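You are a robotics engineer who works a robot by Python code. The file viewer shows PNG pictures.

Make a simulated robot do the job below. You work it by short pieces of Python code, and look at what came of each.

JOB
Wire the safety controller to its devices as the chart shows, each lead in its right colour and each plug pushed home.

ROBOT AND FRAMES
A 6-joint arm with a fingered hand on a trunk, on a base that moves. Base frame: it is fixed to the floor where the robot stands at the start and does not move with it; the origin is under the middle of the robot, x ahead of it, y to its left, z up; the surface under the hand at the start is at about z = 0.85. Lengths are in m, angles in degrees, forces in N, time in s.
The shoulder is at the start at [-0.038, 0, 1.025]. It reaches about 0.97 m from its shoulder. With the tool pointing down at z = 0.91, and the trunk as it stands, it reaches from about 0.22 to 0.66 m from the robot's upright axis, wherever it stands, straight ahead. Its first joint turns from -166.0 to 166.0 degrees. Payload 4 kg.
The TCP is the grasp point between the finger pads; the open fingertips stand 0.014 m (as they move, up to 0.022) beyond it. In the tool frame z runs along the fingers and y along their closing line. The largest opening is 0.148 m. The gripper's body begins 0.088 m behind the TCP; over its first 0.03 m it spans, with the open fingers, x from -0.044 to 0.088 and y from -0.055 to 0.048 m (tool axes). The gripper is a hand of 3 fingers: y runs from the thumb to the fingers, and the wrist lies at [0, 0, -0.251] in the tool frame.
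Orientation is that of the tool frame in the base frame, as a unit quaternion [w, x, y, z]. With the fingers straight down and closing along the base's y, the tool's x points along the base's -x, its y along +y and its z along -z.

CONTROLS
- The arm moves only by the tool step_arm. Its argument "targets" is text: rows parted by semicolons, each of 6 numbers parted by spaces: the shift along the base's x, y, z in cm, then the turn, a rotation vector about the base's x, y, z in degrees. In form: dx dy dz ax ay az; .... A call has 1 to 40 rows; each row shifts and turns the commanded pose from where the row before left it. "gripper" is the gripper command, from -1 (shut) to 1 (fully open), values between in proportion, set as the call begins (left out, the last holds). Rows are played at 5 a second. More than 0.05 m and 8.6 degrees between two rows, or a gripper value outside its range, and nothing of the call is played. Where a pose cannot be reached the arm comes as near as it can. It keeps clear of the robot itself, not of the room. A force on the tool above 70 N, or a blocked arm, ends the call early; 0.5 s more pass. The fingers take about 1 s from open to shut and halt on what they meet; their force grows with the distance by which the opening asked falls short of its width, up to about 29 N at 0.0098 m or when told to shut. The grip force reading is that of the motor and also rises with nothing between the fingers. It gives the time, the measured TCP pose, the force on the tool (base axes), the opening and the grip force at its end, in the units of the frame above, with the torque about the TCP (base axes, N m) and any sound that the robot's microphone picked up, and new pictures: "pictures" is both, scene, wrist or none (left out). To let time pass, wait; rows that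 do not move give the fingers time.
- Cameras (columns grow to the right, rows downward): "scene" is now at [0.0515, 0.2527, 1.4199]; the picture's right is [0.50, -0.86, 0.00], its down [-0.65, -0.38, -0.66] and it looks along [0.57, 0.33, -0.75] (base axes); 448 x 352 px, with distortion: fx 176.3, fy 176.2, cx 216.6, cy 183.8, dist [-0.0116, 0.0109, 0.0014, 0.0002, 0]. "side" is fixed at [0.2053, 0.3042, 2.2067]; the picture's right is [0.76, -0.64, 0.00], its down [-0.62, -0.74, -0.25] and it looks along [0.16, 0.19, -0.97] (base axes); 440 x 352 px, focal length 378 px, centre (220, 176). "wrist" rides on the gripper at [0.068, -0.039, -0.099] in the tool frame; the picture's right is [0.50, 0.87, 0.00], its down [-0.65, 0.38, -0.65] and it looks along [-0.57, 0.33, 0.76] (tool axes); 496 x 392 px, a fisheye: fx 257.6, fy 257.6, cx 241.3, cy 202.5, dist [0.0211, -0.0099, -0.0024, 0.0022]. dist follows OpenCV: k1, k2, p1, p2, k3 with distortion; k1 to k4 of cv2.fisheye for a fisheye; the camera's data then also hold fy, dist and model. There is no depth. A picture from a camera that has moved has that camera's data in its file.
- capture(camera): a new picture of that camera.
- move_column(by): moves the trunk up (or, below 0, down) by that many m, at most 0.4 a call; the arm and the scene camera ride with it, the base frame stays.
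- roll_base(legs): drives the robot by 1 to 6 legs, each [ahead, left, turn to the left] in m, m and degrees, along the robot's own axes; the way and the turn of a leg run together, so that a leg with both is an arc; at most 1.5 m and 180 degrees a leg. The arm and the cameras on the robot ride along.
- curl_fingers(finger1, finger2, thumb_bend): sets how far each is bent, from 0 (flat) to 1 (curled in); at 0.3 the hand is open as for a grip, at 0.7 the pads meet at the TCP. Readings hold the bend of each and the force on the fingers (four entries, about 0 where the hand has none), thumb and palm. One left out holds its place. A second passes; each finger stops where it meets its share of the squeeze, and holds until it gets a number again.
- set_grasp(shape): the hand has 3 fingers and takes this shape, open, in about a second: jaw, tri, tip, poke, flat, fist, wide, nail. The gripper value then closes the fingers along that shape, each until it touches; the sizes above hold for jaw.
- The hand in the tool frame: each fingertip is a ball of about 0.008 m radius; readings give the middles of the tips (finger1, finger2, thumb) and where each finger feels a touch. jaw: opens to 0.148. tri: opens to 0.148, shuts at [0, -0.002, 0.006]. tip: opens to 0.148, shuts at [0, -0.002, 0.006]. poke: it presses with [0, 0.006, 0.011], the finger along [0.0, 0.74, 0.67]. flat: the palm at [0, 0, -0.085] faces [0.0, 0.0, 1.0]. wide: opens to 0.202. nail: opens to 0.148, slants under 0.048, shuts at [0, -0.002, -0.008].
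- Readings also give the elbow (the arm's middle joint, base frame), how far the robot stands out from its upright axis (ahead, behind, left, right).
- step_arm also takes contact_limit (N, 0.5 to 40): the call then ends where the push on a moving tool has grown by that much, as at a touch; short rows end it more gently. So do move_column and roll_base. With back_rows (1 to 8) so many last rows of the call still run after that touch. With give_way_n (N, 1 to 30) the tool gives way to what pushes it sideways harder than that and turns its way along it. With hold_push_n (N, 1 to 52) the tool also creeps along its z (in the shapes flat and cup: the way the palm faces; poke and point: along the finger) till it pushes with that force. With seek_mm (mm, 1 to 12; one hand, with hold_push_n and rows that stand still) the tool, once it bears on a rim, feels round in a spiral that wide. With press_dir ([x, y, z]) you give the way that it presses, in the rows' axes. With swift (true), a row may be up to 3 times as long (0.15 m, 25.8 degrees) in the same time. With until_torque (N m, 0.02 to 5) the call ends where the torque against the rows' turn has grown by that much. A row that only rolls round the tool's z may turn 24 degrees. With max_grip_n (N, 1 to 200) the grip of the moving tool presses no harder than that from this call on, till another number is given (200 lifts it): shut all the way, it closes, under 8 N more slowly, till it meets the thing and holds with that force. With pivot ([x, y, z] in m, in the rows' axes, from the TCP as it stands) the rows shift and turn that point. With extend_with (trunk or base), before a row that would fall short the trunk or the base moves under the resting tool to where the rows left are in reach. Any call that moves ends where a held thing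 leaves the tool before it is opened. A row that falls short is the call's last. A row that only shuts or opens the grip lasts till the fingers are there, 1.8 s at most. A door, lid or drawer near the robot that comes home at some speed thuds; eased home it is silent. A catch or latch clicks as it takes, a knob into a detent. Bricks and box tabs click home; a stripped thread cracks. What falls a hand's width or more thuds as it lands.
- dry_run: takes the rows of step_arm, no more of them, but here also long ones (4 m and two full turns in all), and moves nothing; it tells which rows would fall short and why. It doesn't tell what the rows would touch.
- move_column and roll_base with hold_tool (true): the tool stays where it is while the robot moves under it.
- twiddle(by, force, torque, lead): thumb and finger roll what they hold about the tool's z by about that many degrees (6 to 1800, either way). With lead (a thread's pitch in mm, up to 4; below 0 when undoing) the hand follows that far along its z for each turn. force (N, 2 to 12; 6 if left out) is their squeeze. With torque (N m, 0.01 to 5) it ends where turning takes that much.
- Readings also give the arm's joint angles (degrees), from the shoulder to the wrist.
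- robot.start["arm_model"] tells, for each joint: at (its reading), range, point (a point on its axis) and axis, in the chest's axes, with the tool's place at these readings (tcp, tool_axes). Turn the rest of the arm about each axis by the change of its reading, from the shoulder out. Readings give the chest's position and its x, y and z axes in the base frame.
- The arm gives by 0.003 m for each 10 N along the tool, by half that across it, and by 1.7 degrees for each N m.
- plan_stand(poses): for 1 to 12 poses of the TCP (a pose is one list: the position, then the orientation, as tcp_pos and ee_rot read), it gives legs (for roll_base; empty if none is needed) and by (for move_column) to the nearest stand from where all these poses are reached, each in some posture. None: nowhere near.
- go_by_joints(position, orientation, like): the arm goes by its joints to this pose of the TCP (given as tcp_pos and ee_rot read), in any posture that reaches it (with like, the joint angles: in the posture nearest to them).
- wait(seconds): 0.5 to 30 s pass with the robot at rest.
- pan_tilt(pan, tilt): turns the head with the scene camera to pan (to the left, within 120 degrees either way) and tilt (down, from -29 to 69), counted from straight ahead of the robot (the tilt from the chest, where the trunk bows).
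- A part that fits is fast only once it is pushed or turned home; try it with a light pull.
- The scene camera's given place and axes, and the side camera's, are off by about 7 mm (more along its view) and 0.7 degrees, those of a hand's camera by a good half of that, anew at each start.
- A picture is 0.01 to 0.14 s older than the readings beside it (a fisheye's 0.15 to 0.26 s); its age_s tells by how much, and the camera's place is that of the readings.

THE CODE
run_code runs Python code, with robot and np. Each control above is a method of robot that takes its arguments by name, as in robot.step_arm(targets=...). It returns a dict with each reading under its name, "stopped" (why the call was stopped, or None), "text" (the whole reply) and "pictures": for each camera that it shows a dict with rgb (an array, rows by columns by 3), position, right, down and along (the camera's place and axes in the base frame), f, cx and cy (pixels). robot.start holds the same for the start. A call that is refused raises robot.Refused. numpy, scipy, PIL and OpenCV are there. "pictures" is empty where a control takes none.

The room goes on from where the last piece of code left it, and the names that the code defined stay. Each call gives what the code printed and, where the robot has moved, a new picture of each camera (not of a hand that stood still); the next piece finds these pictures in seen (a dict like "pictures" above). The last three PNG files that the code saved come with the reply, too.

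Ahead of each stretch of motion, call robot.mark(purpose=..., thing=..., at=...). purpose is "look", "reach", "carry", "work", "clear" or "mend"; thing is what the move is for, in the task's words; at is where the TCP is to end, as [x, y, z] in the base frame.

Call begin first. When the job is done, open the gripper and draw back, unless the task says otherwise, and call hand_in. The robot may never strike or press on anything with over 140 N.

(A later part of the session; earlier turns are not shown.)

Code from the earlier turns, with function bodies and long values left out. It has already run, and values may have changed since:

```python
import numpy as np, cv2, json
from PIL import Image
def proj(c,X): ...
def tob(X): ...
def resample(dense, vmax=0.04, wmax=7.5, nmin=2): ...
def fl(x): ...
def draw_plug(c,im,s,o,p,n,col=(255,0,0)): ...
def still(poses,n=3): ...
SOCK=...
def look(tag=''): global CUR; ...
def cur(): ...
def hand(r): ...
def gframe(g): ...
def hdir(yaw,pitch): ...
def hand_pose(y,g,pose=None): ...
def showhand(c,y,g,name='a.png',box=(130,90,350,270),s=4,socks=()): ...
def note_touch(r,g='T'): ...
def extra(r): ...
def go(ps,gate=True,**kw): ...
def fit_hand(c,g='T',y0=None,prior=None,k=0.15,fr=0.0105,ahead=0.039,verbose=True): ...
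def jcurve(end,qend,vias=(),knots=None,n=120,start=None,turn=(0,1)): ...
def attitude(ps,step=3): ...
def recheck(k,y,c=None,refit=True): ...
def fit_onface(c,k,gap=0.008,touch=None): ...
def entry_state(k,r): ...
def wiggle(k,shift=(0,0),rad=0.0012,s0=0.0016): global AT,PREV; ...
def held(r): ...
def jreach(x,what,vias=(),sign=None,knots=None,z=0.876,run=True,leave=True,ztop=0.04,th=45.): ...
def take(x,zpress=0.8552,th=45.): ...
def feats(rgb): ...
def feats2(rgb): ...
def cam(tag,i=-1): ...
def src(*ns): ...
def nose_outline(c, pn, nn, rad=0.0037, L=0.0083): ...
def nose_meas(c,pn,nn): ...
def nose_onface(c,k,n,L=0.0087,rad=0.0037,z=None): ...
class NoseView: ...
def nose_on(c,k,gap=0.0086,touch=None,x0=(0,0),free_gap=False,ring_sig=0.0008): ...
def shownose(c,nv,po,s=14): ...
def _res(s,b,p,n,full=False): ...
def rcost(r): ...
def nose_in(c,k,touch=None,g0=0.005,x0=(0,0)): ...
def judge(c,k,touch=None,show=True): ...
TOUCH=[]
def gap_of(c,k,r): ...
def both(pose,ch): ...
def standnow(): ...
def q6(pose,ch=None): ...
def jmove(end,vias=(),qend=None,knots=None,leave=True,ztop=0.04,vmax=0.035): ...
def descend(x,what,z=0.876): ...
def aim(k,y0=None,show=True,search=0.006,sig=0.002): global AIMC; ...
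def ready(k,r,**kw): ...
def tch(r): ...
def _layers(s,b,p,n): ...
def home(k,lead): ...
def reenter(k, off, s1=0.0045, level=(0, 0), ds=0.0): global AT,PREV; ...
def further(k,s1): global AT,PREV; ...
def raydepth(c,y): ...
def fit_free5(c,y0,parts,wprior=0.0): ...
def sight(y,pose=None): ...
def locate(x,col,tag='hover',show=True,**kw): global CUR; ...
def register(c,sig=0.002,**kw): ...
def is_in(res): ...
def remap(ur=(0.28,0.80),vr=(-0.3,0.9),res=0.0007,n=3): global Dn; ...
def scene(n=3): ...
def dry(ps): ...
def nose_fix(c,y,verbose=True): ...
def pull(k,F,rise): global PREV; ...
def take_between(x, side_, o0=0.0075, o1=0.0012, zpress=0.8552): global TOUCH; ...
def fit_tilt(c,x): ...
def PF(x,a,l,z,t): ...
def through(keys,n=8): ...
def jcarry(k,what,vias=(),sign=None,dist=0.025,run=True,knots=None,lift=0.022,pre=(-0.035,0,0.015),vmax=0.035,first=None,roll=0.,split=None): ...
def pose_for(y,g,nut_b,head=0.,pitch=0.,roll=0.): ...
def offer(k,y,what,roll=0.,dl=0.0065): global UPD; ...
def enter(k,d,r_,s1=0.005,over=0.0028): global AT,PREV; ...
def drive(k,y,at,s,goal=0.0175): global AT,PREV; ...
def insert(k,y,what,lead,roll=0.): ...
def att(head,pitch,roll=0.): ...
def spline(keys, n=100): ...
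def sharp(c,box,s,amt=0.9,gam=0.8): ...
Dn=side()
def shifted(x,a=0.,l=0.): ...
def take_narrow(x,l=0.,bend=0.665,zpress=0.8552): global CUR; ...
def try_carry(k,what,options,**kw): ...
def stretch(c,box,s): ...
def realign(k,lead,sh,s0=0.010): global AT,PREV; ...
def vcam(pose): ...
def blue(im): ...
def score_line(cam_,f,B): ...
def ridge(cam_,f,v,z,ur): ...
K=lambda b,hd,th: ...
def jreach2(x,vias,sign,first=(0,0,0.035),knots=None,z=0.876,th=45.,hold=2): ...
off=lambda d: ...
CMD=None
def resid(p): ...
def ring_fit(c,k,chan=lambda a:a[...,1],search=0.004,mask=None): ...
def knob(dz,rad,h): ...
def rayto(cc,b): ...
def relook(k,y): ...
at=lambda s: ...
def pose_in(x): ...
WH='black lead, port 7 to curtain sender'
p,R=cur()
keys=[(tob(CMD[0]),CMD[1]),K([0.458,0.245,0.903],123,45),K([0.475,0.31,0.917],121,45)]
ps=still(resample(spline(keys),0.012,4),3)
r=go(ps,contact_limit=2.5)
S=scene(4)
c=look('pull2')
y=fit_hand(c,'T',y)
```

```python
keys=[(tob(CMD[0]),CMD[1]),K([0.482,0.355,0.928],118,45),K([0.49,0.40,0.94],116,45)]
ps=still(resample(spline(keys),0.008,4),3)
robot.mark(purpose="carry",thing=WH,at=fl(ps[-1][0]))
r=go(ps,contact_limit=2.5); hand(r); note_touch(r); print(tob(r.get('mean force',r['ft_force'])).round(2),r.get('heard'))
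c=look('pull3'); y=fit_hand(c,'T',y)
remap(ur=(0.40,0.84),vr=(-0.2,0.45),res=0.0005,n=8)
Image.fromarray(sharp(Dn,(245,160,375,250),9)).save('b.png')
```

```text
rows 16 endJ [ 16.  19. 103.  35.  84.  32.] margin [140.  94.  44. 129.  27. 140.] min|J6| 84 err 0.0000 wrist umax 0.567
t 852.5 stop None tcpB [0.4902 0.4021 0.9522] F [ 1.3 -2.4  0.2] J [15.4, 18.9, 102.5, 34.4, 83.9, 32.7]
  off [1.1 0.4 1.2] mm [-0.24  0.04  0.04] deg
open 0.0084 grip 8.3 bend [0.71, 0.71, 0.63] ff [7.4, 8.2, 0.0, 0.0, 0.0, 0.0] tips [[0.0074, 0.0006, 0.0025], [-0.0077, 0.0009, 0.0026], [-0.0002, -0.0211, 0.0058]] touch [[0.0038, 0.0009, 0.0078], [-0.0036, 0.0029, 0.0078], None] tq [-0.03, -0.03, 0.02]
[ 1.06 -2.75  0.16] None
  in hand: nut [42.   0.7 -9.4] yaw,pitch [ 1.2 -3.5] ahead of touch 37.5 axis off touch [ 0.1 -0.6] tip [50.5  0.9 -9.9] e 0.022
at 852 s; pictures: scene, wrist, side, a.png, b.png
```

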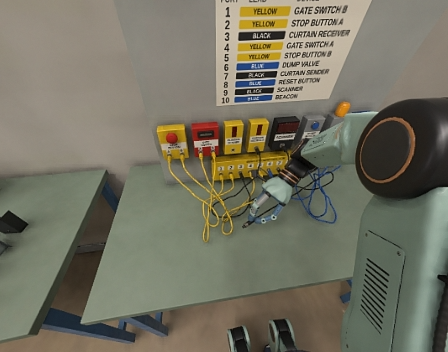

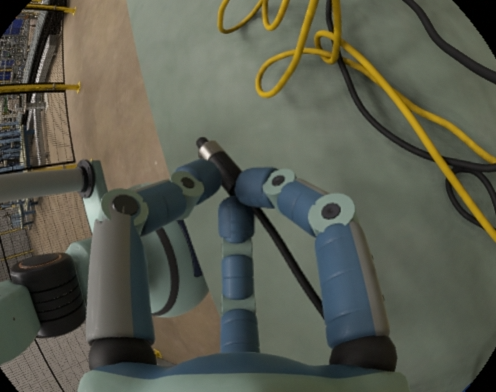

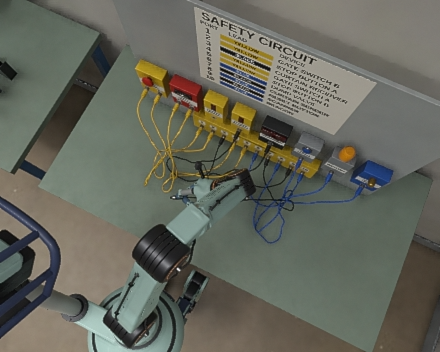

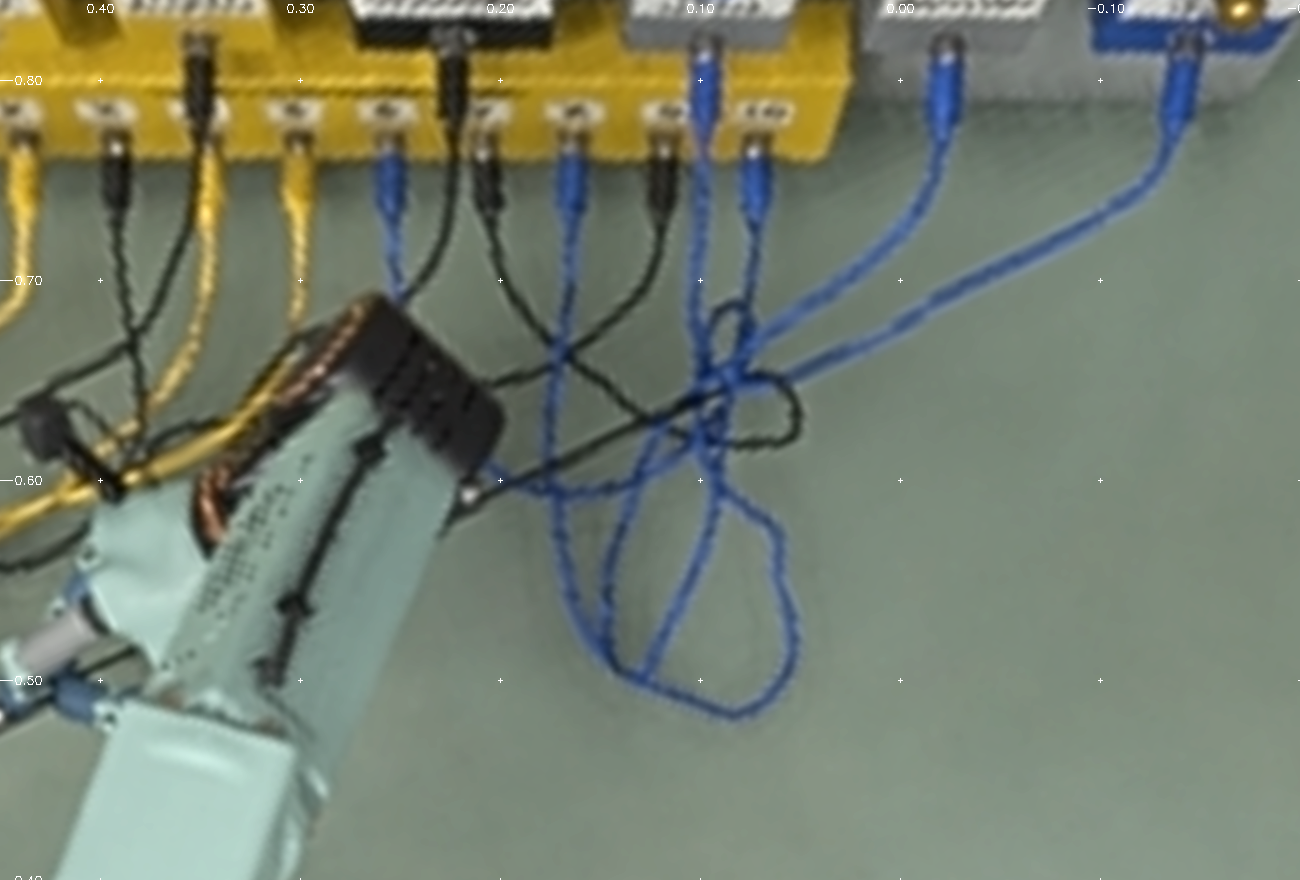

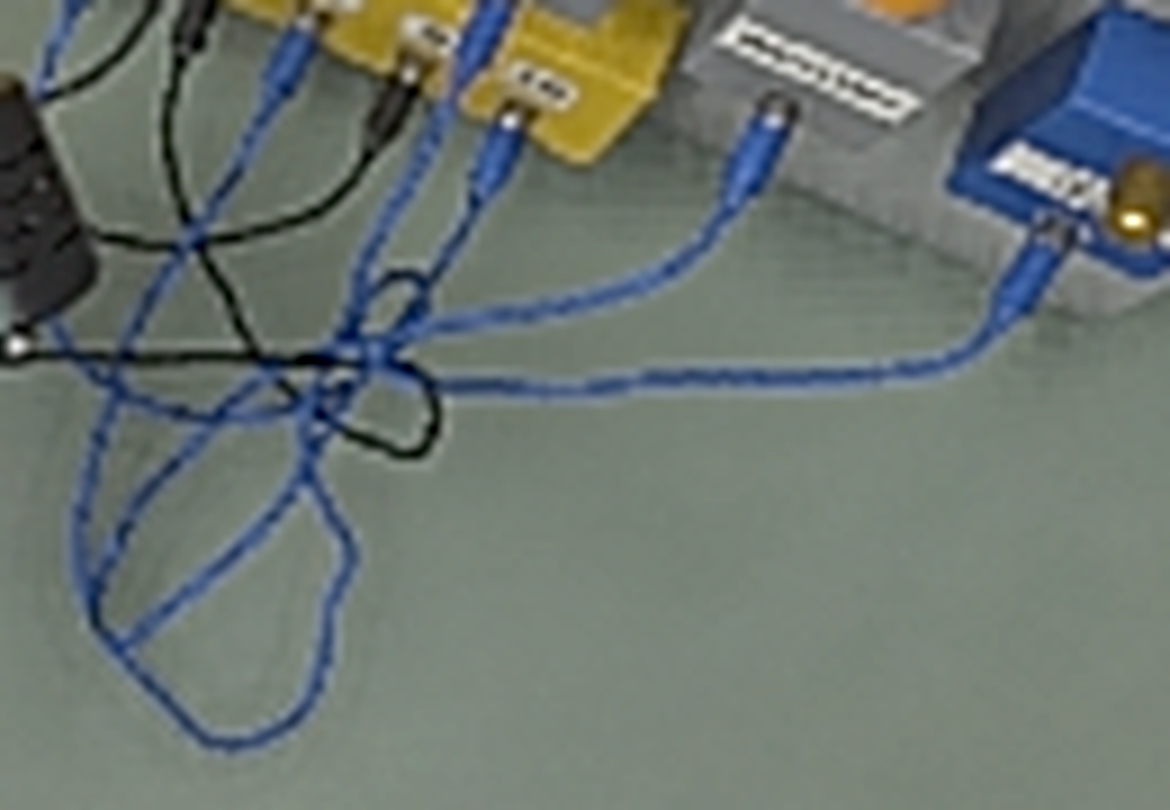

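```python
keys=[(tob(CMD[0]),CMD[1]),K([0.50,0.44,0.953],113,45),K([0.512,0.48,0.968],110,45)]
ps=still(resample(spline(keys),0.008,4),3)
robot.mark(purpose="carry",thing=WH,at=fl(ps[-1][0]))
r=go(ps,contact_limit=2.2); hand(r); note_touch(r); print(tob(r.get('mean force',r['ft_force'])).round(2),r.get('heard'))
c=look('pull4'); y=fit_hand(c,'T',y)
remap(ur=(0.40,0.84),vr=(-0.2,0.45),res=0.0005,n=8)
Image.fromarray(sharp(Dn,(235,155,375,250),9)).save('b.png')
```

```text
rows 16 endJ [  7.  15. 103.  41.  79.  44.] margin [149.  99.  43. 123.  31. 128.] min|J6| 79 err 0.0000 wrist umax 0.572
t 856.8 stop None tcpB [0.5124 0.4831 0.9802] F [ 1.7 -3.2 -0.2] J [6.4, 15.6, 102.4, 41.0, 79.6, 45.1]
  off [1.1 1.3 1.2] mm [-0.1   0.52 -0.09] deg
open 0.009 grip 8.8 bend [0.71, 0.71, 0.63] ff [7.9, 9.8, 0.1, 0.0, 0.0, 0.1] tips [[0.0074, 0.0006, 0.0025], [-0.0077, 0.002, 0.0035], [-0.0002, -0.0211, 0.0058]] touch [[0.004, 0.0023, 0.0079], [-0.004, 0.0034, 0.009], None] tq [-0.05, 0.01, 0.03]
[ 0.94 -2.99  0.36] None
  in hand: nut [41.6  0.6 -9.5] yaw,pitch [ 1.  -3.4] ahead of touch 37.2 axis off touch [ 0.  -0.4] tip [ 50.1   0.7 -10. ] e 0.021
at 857 s; pictures: scene, wrist, side, a.png, b.png
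```

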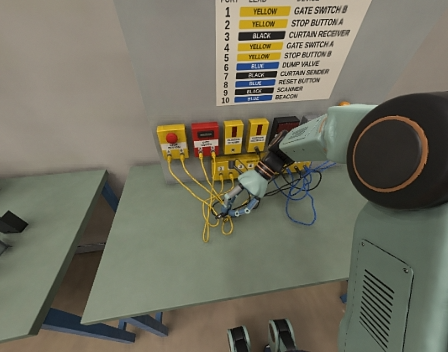

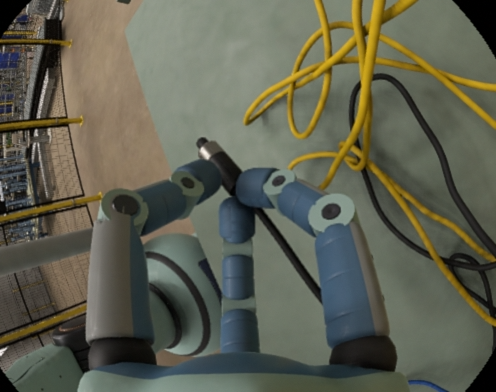

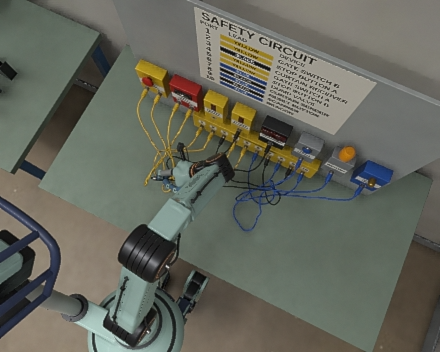

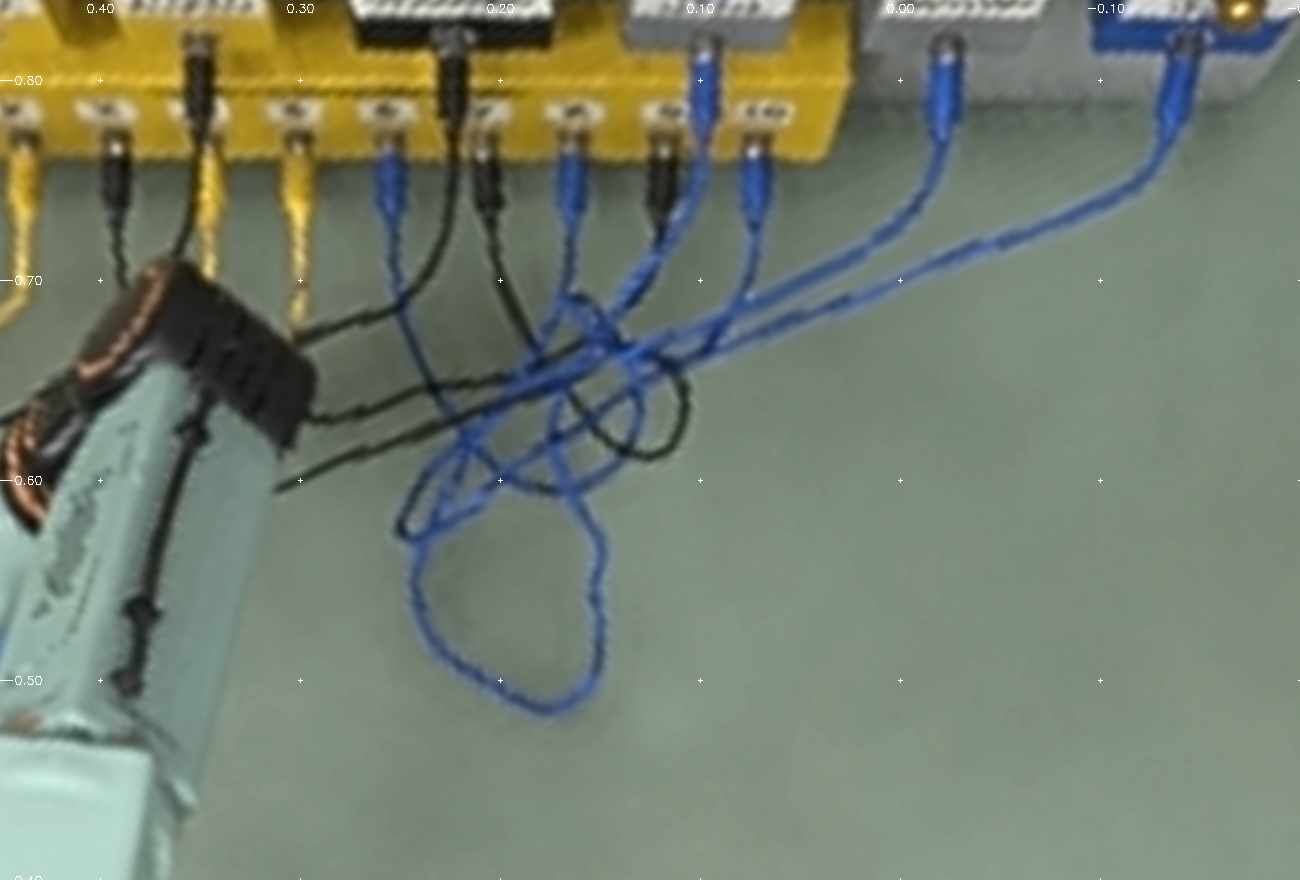

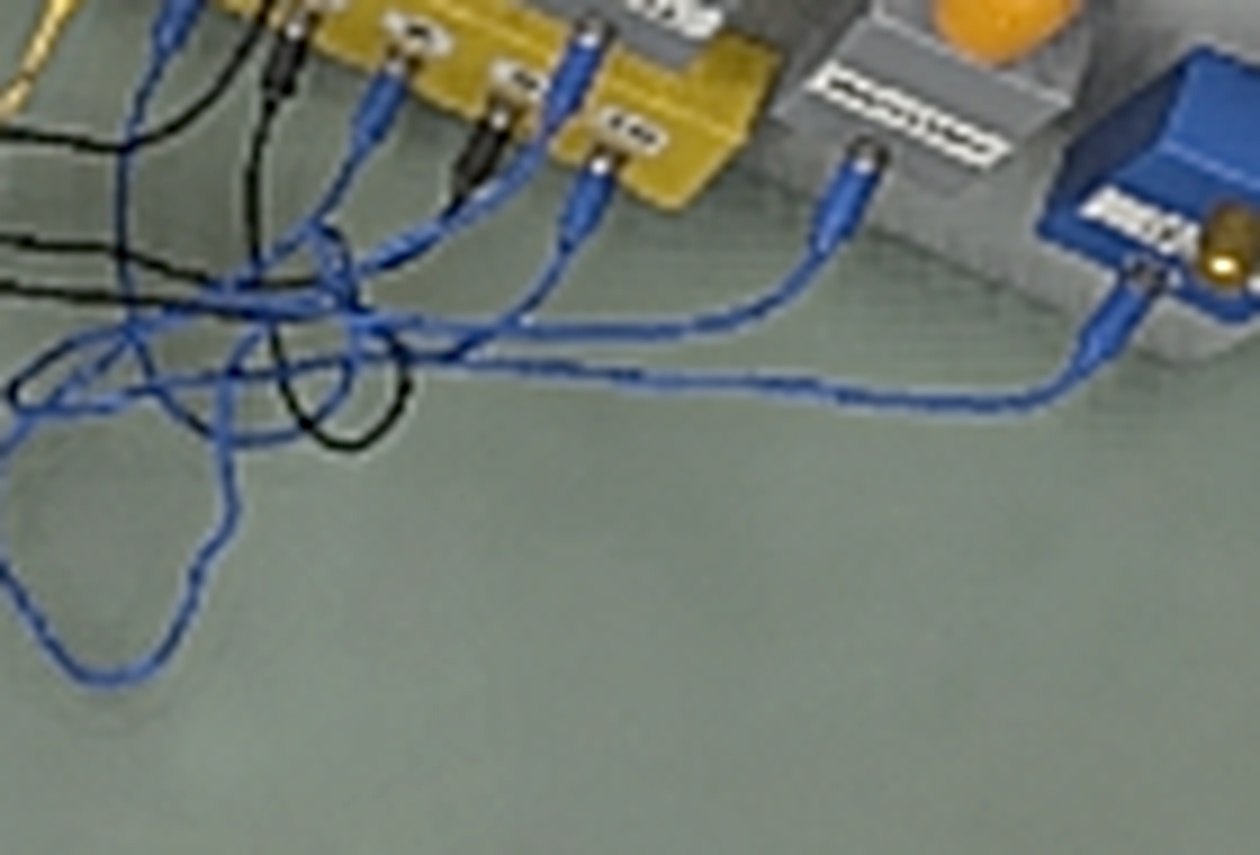

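```python
keys=[(tob(CMD[0]),CMD[1]),K([0.524,0.508,0.981],107,45),K([0.54,0.533,0.997],104,45)]
ps=still(resample(spline(keys),0.008,4),3)
robot.mark(purpose="carry",thing=WH,at=fl(ps[-1][0]))
r=go(ps,contact_limit=2.0); hand(r); note_touch(r); print(tob(r.get('mean force',r['ft_force'])).round(2),r.get('heard'))
c=look('pull5'); y=fit_hand(c,'T',y)
remap(ur=(0.40,0.84),vr=(-0.2,0.45),res=0.0005,n=8)
ps=jcarry('send',WH,vias=[[0.59,0.49,1.03]],sign=1,run=False,first=[0.008,-0.008,0.008],roll=25,vmax=0.025,pre=(-0.03,0.005,0.008)); dry(ps)
print([tob(p).round(3).tolist() for p,R in ps[::2]])
```

```text
rows 13 endJ [  1.  14. 100.  45.  76.  55.] margin [158.  98.  44. 119.  36. 117.] min|J6| 76 err 0.0000 wrist umax 0.582
t 860.4 stop None tcpB [0.5391 0.5342 1.0077] F [ 0.7 -1.9 -0.5] J [1.0, 13.8, 99.9, 45.1, 75.5, 54.9]
  off [-0.4 -0.8 -0.3] mm [ 0.07 -0.15 -0.11] deg
open 0.009 grip 8.7 bend [0.71, 0.71, 0.63] ff [8.1, 9.9, 0.1, 0.1, 0.1, 0.0] tips [[0.0074, 0.0006, 0.0025], [-0.0077, 0.002, 0.0035], [-0.0002, -0.0211, 0.0058]] touch [[0.0046, 0.0027, 0.0083], [-0.0042, 0.0015, 0.0096], None] tq [-0.01, 0.0, -0.01]
[ 0.57 -2.66 -0.25] None
  in hand: nut [41.9  0.9 -9.5] yaw,pitch [ 1.4 -3.1] ahead of touch 37.4 axis off touch [ 0.2 -0.4] tip [ 50.4   1.1 -10. ] e 0.021
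  clearance palm, wrist, camera, thumb [0.094 0.108 0.079 0.047] lowest tcp 1.012
  head/pitch/roll [(103, 0, 0), (86, 0, 1), (67, 0, 4), (49, 0, 7), (31, 0, 11), (13, 1, 18), (0, 0, 24), (0, 0, 24)]
rows 23 endJ [  4.   1. 115.  75.  22. 122.] margin [156.  83.  31.  89.  38.  50.] min|J6| 22 err 0.0000 wrist umax 0.587
  DRY: every row is in reach
[[0.545, 0.527, 1.012], [0.561, 0.515, 1.019], [0.576, 0.503, 1.025], [0.59, 0.49, 1.03], [0.603, 0.475, 1.036], [0.614, 0.457, 1.042], [0.627, 0.44, 1.048], [0.641, 0.427, 1.052], [0.66, 0.421, 1.05], [0.678, 0.419, 1.044], [0.678, 0.419, 1.044], [0.678, 0.419, 1.044]]
at 861 s; pictures: scene, wrist, side, a.png
```

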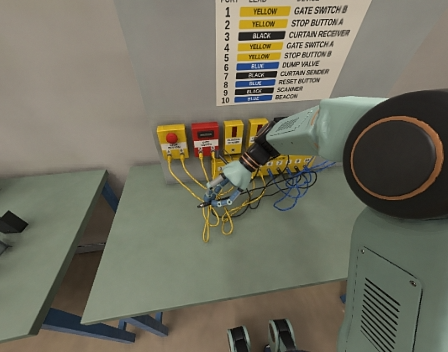

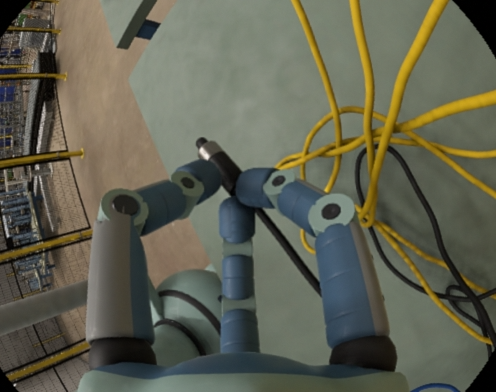

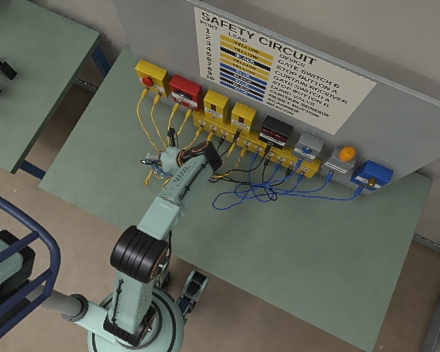

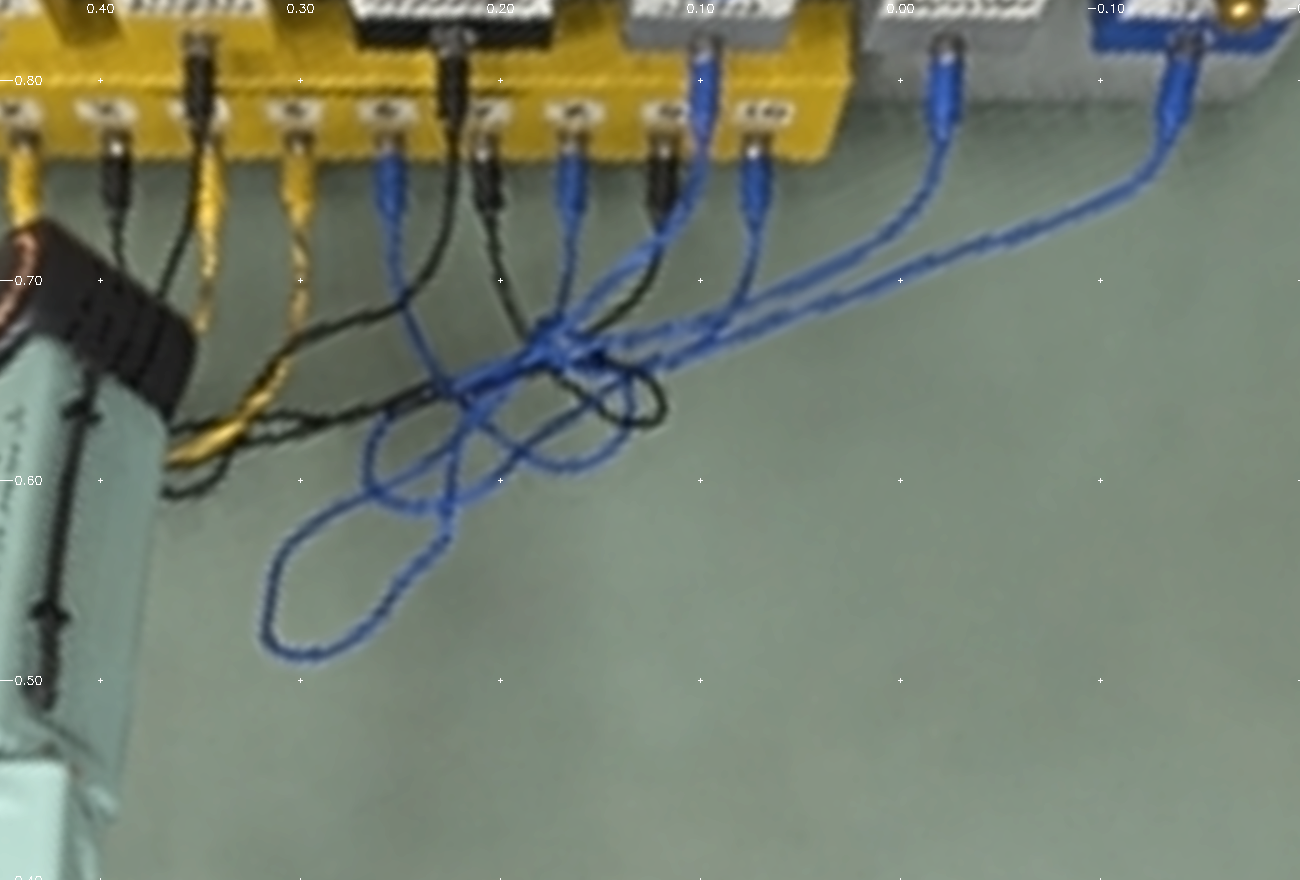

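```python
r=try_carry('send',WH,[([[0.595,0.472,1.035]],None)],sign=1,first=[0.014,-0.02,0.01],roll=25,vmax=0.025,pre=(-0.03,0.005,0.008))
print(extra(r),tob(r['mean force']).round(2))
y,r=ready('send',r,y0=y)
remap(ur=(0.40,0.84),vr=(-0.2,0.55),res=0.0006,n=4); Image.open('a.png').save('b.png'); showhand(AIMC,y,'T','a.png',box=(150,95,310,235),s=4,socks=[SOCK['send']])
```

```text
clearance palm, wrist, camera, thumb [0.094 0.105 0.08  0.047] lowest tcp 1.010
  head/pitch/roll [(103, 0, 0), (88, 0, 1), (69, -1, 3), (50, 0, 6), (32, 0, 11), (14, 1, 18), (0, 0, 24), (0, 0, 24)]
rows 23 endJ [  4.   1. 115.  75.  22. 122.] margin [155.  83.  31.  89.  37.  50.] min|J6| 22 err 0.0000 wrist umax 0.590
  DRY: every row is in reach
  clearance palm, wrist, camera, thumb [0.094 0.105 0.08  0.047] lowest tcp 1.010
  head/pitch/roll [(103, 0, 0), (88, 0, 1), (69, -1, 3), (50, 0, 6), (32, 0, 11), (14, 1, 18), (0, 0, 24), (0, 0, 24)]
rows 23 endJ [  4.   1. 115.  75.  22. 122.] margin [155.  83.  31.  89.  37.  50.] min|J6| 22 err 0.0000 wrist umax 0.590
t 865.3 stop None tcpB [0.68   0.4219 1.0447] F [-0.2 -0.5 -0.3] J [3.6, 1.8, 114.2, 74.6, 21.5, 122.6]
  off [2.3 3.  0.5] mm [ 0.09 -0.03  0.01] deg
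open 0.0084 grip 7.4 bend [0.71, 0.71, 0.63] ff [7.8, 7.8, 0.0, 0.0, 0.0, 0.1] tips [[0.0074, 0.0006, 0.0025], [-0.0081, 0.0012, 0.0031], [-0.0002, -0.0211, 0.0058]] touch [[0.0031, 0.0037, 0.0087], [-0.004, 0.0017, 0.0097], None] tq [0.0, -0.01, 0.03]
{} [ 0.17 -0.56 -0.21]
  panel shift [-2.2  1.3  3. ] {'send': 0.0}
  in hand: nut [40.7  3.5 -5.6] yaw,pitch [6.7 3.9] ahead of touch 36.2 axis off touch [-0.7 -0.8] tip [49.1  4.5 -5. ] e 0.034
  nose not measured; usual offset taken
  nose off px [ 0.3 -0.9  0. ] -> mm side, along [-0.54  0.27] n 0 res 0.00
  y [41.1  3.1 -5.8] [6.  3.5] tip-socket [-24.    3.4   1.8] dir [0.993 0.067 0.101] nut-tips [39.7  2.8 -3.2]
at 865 s; pictures: scene, wrist, side, b.png, a.png
```

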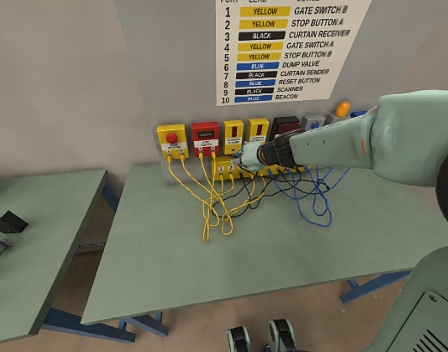

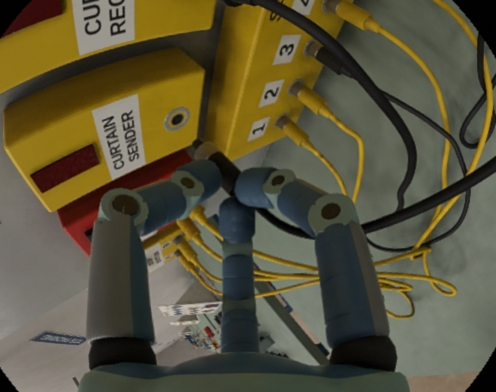

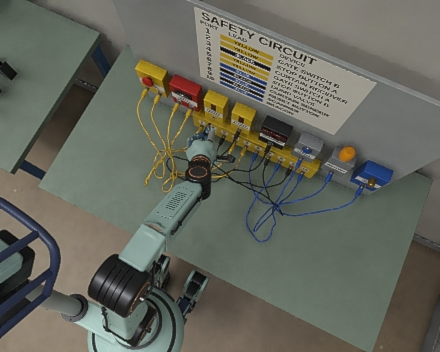

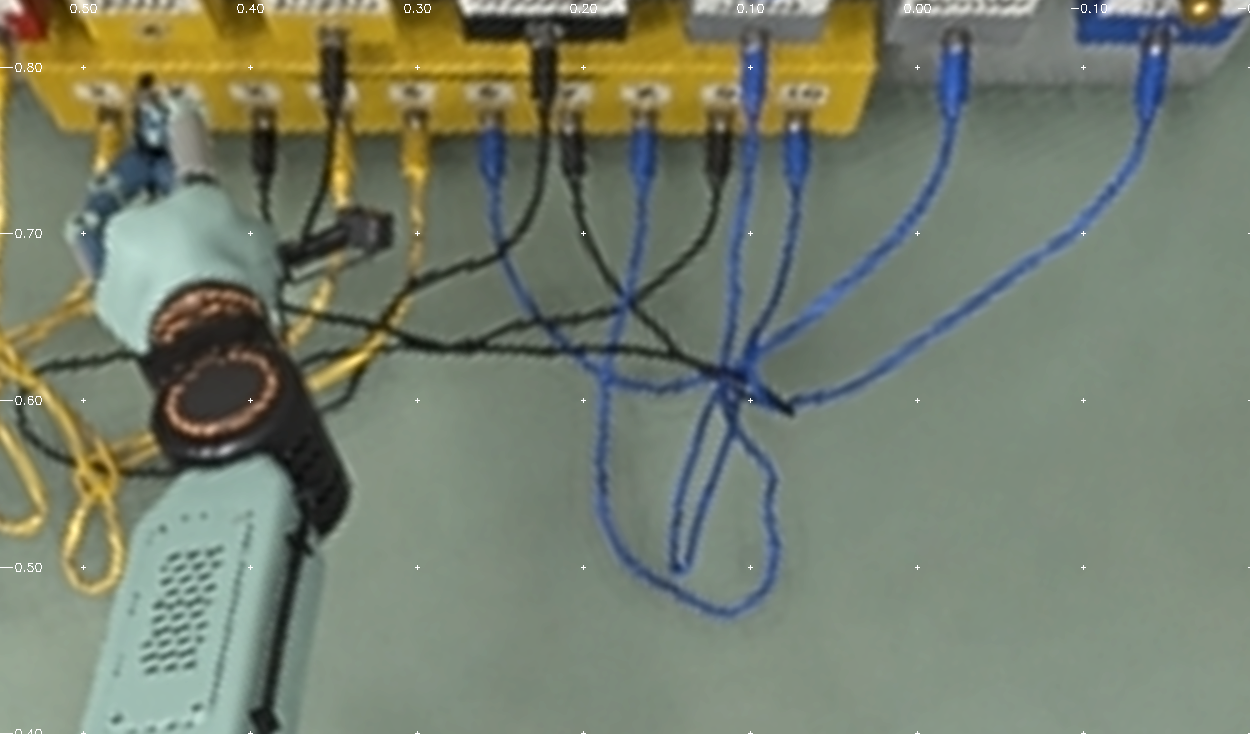

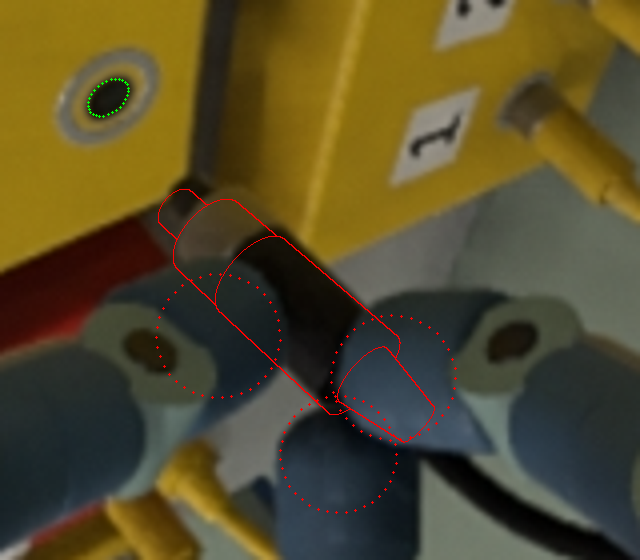

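```python
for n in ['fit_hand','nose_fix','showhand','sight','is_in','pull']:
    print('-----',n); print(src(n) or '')
cs=[look('aim2') for i in range(4)]; c=dict(cs[-1]); c['rgb']=np.mean([k['rgb'] for k in cs],0).round().astype(np.uint8); CA=c
c5=cam('pull5')
Image.fromarray(np.hstack([sharp(c5,(180,120,270,210),8,gam=0.6),sharp(c,(180,120,270,210),8,gam=0.6)])).save('b.png')
```

```text
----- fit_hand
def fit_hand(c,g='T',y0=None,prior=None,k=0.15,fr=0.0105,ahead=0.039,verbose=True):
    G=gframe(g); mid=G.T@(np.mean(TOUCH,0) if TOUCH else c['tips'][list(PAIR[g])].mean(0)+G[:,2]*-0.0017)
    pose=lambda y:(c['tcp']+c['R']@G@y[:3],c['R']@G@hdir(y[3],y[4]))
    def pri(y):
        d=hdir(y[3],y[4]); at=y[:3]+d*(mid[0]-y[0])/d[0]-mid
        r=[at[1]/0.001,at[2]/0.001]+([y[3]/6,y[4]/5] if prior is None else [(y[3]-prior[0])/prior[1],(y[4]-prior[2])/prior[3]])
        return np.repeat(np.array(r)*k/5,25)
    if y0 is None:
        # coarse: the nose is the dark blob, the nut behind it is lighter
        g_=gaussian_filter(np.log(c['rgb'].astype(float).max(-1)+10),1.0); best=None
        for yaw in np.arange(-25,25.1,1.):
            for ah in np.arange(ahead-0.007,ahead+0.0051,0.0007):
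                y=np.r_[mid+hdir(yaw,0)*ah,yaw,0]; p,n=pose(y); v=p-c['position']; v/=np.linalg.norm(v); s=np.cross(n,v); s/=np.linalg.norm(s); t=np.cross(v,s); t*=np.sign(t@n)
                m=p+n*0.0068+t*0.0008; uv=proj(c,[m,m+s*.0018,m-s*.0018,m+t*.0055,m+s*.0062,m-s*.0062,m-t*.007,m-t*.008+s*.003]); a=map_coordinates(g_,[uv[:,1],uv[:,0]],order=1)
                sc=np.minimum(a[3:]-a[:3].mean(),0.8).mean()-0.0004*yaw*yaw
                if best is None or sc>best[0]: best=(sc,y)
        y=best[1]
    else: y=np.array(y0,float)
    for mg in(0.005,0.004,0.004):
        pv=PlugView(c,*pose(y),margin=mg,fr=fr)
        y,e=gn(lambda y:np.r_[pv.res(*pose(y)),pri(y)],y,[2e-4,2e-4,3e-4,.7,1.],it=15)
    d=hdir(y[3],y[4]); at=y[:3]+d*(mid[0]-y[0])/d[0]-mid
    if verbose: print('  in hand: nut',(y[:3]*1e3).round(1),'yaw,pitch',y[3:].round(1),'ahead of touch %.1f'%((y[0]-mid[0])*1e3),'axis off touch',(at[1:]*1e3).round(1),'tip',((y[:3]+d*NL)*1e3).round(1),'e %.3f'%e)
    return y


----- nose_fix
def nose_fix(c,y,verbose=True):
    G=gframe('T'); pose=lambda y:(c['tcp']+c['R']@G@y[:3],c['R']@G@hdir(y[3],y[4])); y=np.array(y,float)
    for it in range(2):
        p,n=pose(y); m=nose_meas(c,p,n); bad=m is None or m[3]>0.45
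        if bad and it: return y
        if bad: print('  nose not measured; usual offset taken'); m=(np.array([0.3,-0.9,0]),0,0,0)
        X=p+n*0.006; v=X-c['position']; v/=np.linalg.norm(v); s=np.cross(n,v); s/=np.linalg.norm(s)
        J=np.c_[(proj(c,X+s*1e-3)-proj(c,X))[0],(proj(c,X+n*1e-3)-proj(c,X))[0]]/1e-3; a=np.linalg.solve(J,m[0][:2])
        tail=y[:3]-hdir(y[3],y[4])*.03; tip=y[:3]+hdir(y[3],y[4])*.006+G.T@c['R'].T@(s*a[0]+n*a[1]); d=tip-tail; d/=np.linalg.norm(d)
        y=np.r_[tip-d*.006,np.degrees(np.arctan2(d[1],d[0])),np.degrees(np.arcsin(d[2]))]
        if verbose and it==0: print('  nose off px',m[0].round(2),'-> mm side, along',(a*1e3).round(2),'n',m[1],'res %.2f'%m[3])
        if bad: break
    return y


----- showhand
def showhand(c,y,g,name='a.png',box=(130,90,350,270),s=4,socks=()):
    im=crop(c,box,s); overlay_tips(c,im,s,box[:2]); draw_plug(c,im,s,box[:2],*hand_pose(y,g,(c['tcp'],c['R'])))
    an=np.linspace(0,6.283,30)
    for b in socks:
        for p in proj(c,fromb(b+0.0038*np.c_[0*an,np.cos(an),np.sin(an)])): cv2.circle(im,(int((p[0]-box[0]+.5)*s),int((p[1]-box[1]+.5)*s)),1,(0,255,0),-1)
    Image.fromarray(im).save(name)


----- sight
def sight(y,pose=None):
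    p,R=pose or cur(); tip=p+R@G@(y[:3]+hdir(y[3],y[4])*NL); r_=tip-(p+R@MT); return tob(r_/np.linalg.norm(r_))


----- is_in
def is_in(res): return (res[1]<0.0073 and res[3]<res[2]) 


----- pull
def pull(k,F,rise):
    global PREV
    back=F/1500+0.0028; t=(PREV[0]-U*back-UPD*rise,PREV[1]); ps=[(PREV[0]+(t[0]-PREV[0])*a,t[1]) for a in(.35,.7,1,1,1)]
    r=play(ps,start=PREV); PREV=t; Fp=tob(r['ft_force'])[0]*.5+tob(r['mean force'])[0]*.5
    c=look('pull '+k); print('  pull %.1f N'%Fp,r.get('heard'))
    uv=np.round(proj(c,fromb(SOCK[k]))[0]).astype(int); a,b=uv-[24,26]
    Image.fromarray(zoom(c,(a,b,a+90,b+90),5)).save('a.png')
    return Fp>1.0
at 865 s; pictures: b.png
```

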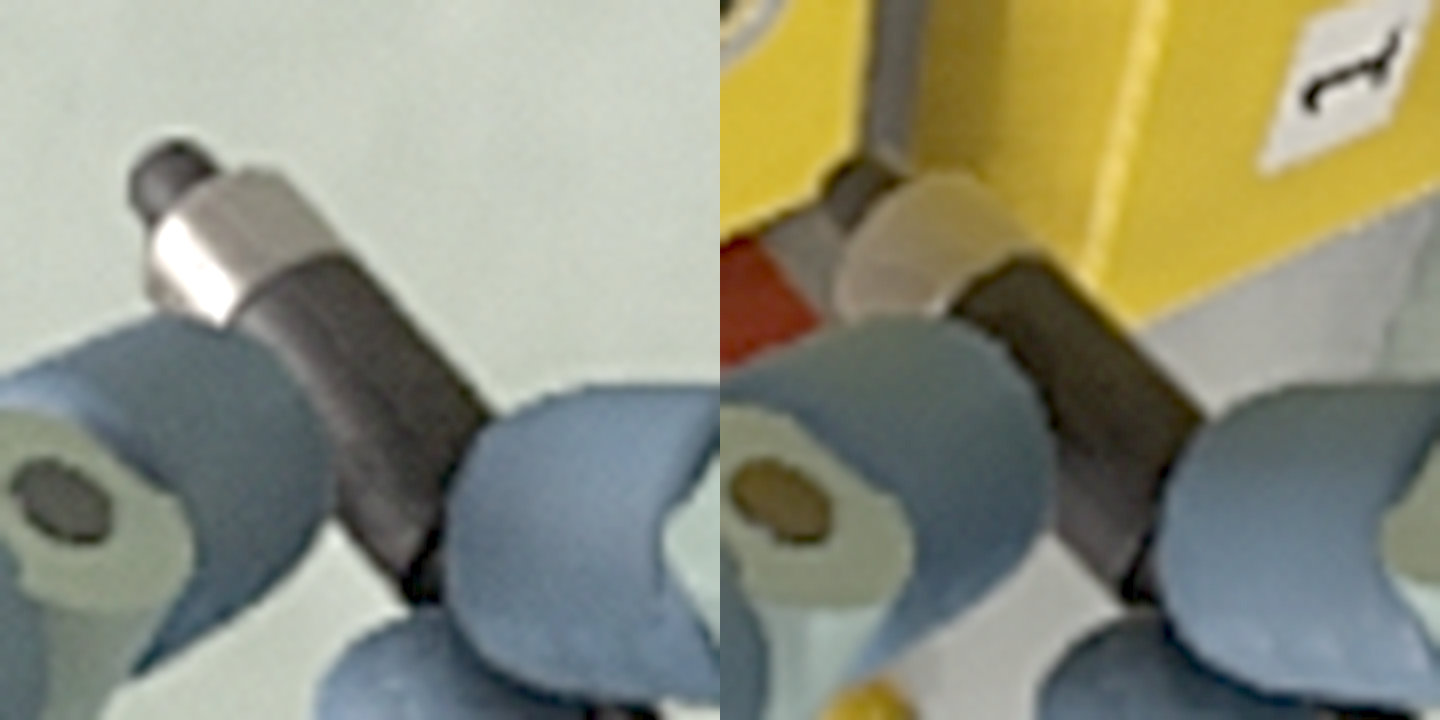

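```python
G=gframe('T'); y5=fit_hand(c5,'T',np.r_[0.0419,0.0009,-0.0095,1.4,-3.1])
mid=G.T@np.mean(TOUCH,0); print('mid',mid*1e3,len(TOUCH))
def pix(c,y,a): return proj(c,c['tcp']+c['R']@G@(y[:3]+hdir(y[3],y[4])*a))[0]
d5=hdir(y5[3],y5[4]); piv=y5[:3]+d5*(mid[0]-y5[0])/d5[0]; L=np.linalg.norm(y5[:3]-piv)
print('pix5',pix(c5,y5,0.007),pix(c5,y5,-0.009))
from scipy.optimize import least_squares
sols=[]
for dL in(-0.001,0,0.001):
    mk=lambda a:np.r_[piv+hdir(*a)*(L+dL),a]
    s=least_squares(lambda a:pix(CA,mk(a),0.007)-pix(c5,y5,0.007)-[-3.75,1.6],[3.,0.]); yy=mk(s.x); sols.append(yy); print(dL,yy[:3]*1e3,yy[3:],'nut rear shift',pix(CA,yy,-0.009)-pix(c5,y5,-0.009))
def ov(c,y,box=(180,120,270,210),s=8):
    im=sharp(c,box,s,gam=0.6).copy(); draw_plug(c,im,s,box[:2],*hand_pose(y,'T',(c['tcp'],c['R']))); return im
yf=fit_hand(CA,'T',sols[1])
Image.fromarray(np.vstack([np.hstack([ov(c5,y5),ov(CA,sols[1])]),np.hstack([ov(CA,y),ov(CA,yf)])])).save('b.png')
```

```text
in hand: nut [42.   1.  -9.6] yaw,pitch [ 1.3 -2.9] ahead of touch 37.5 axis off touch [ 0.2 -0.4] tip [ 50.5   1.2 -10.1] e 0.021
mid [ 4.4783 -0.05   -7.2832] 6
pix5 [200.7622 142.6819] [214.5856 159.0012]
-0.001 [41.0416  1.3041 -6.5012] [1.8446 1.8566] nut rear shift [-1.9824  1.6531]
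0 [42.0318  2.017  -7.5105] [2.8817 0.269 ] nut rear shift [-2.4609  1.1498]
0.001 [42.9853  2.7043 -8.4838] [ 3.8297 -1.1827] nut rear shift [-2.9135  0.6737]
  in hand: nut [40.1  3.6 -4. ] yaw,pitch [8.1 6.6] ahead of touch 35.6 axis off touch [-1.4 -0.9] tip [48.4  4.8 -3.1] e 0.033
at 865 s; pictures: b.png
```

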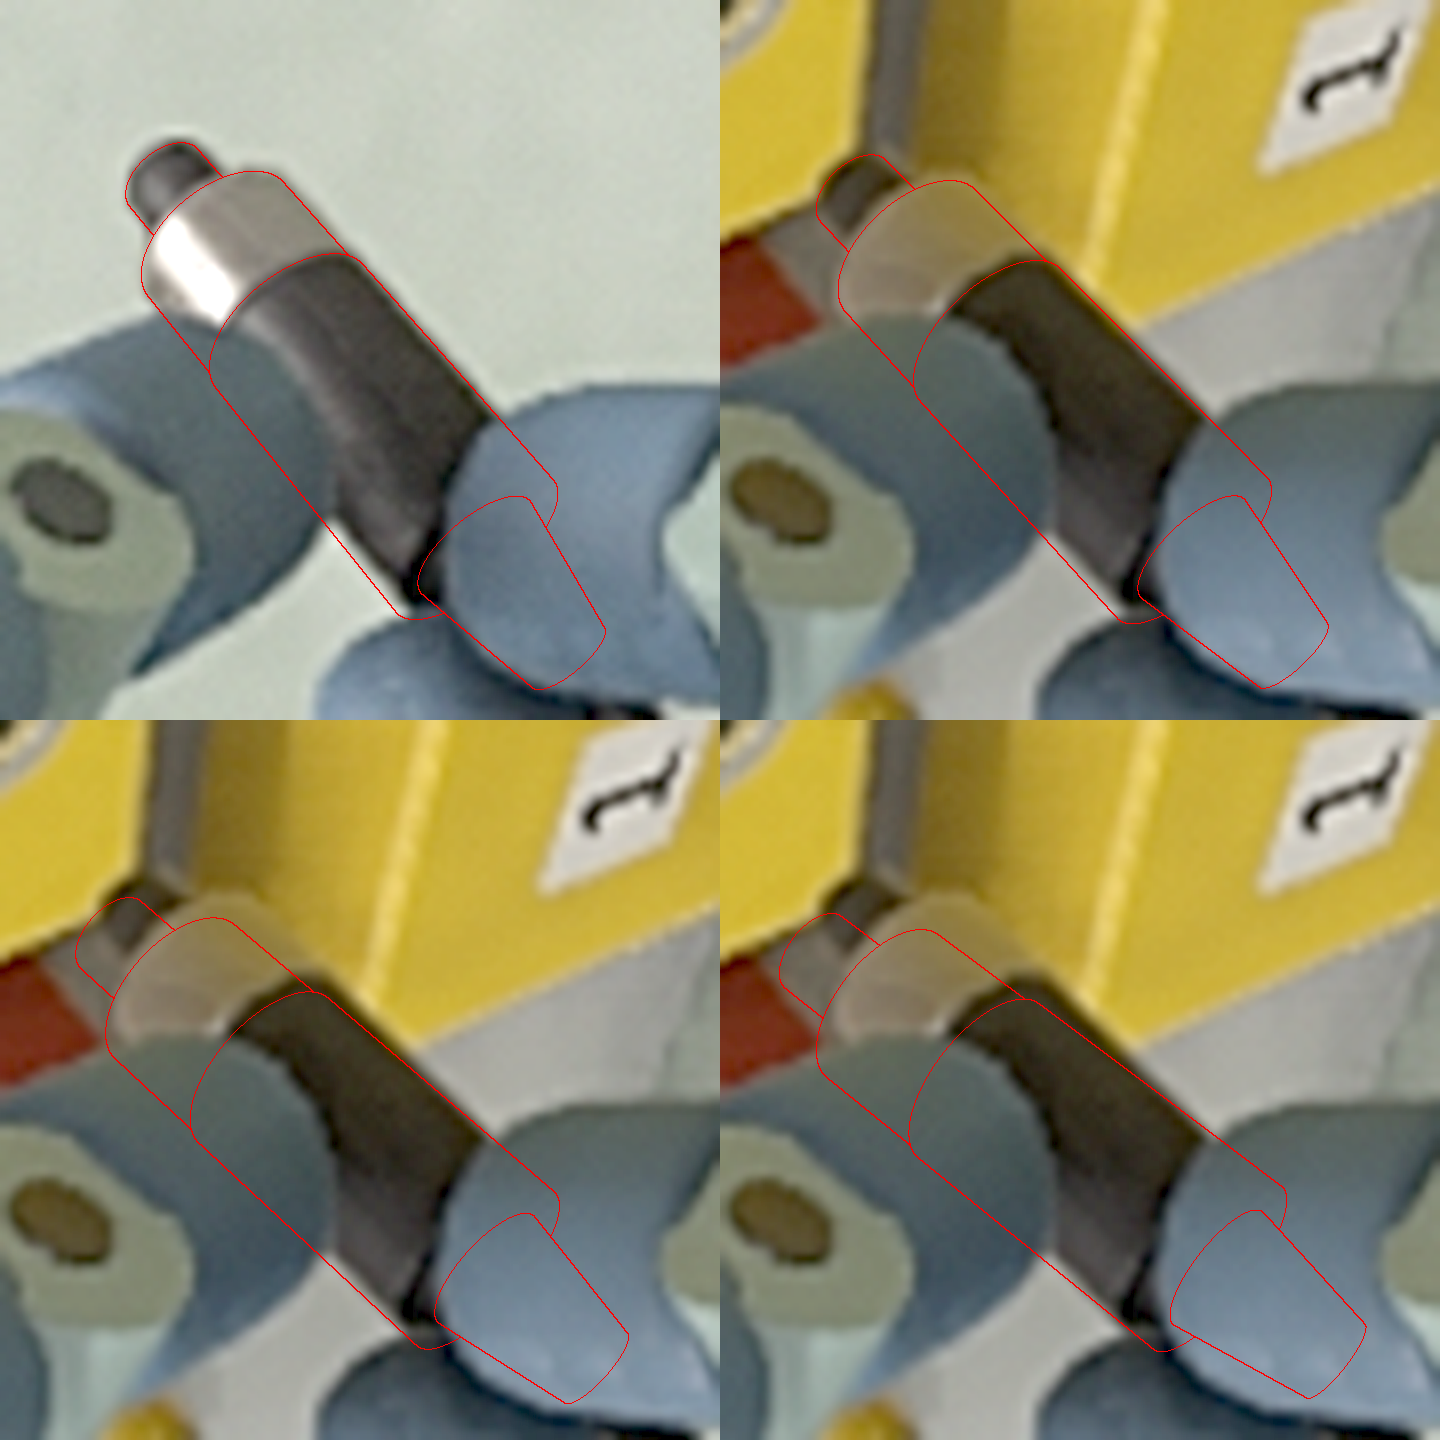

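```python
mk=lambda a:np.r_[piv+hdir(*a)*(L+0.0004),a]
s=least_squares(lambda a:pix(CA,mk(a),0.007)-pix(c5,y5,0.007)-[-3.75+0.3,1.6-0.7],[3.,0.]); y=mk(s.x); print(y[:3]*1e3,y[3:])
print('ring check',np.round(ring_fit(CA,'send',chan=lambda a:a[...,2],search=0.002),4))
d,d2,r_=offer('send',y,WH,roll=25)
```

```text
[42.4408  1.8352 -7.8742] [ 2.5769 -0.2822]
ring check [70.312  -0.0002  0.0005]
rows 8 endJ [  3.   3. 110.  66.  20. 134.] margin [161.  86.  33.  91.  94.  38.] min|J6| 20 err 0.0000 wrist umax 0.520
t 867.0 stop None tcpB [0.699  0.4155 1.05  ] F [ 0.3  0.3 -0.6] J [3.2, 3.6, 110.1, 66.5, 20.7, 132.8]
  off [ 0.4 -1.9 -0.5] mm [0.15 0.05 0.36] deg
  F [ 0.2 -0.3 -0.9]
  panel shift [-2.3  1.7  1.6] {'send': 0.0}
  tip-socket [-6.1 -5.1  4.5] off the sight line: by the earlier fit [1.58 0.28] seen now [0.12 0.84] ring [ 0.8 -0.4] cost 0.251
at 867 s; pictures: scene, wrist, side, c.png
```

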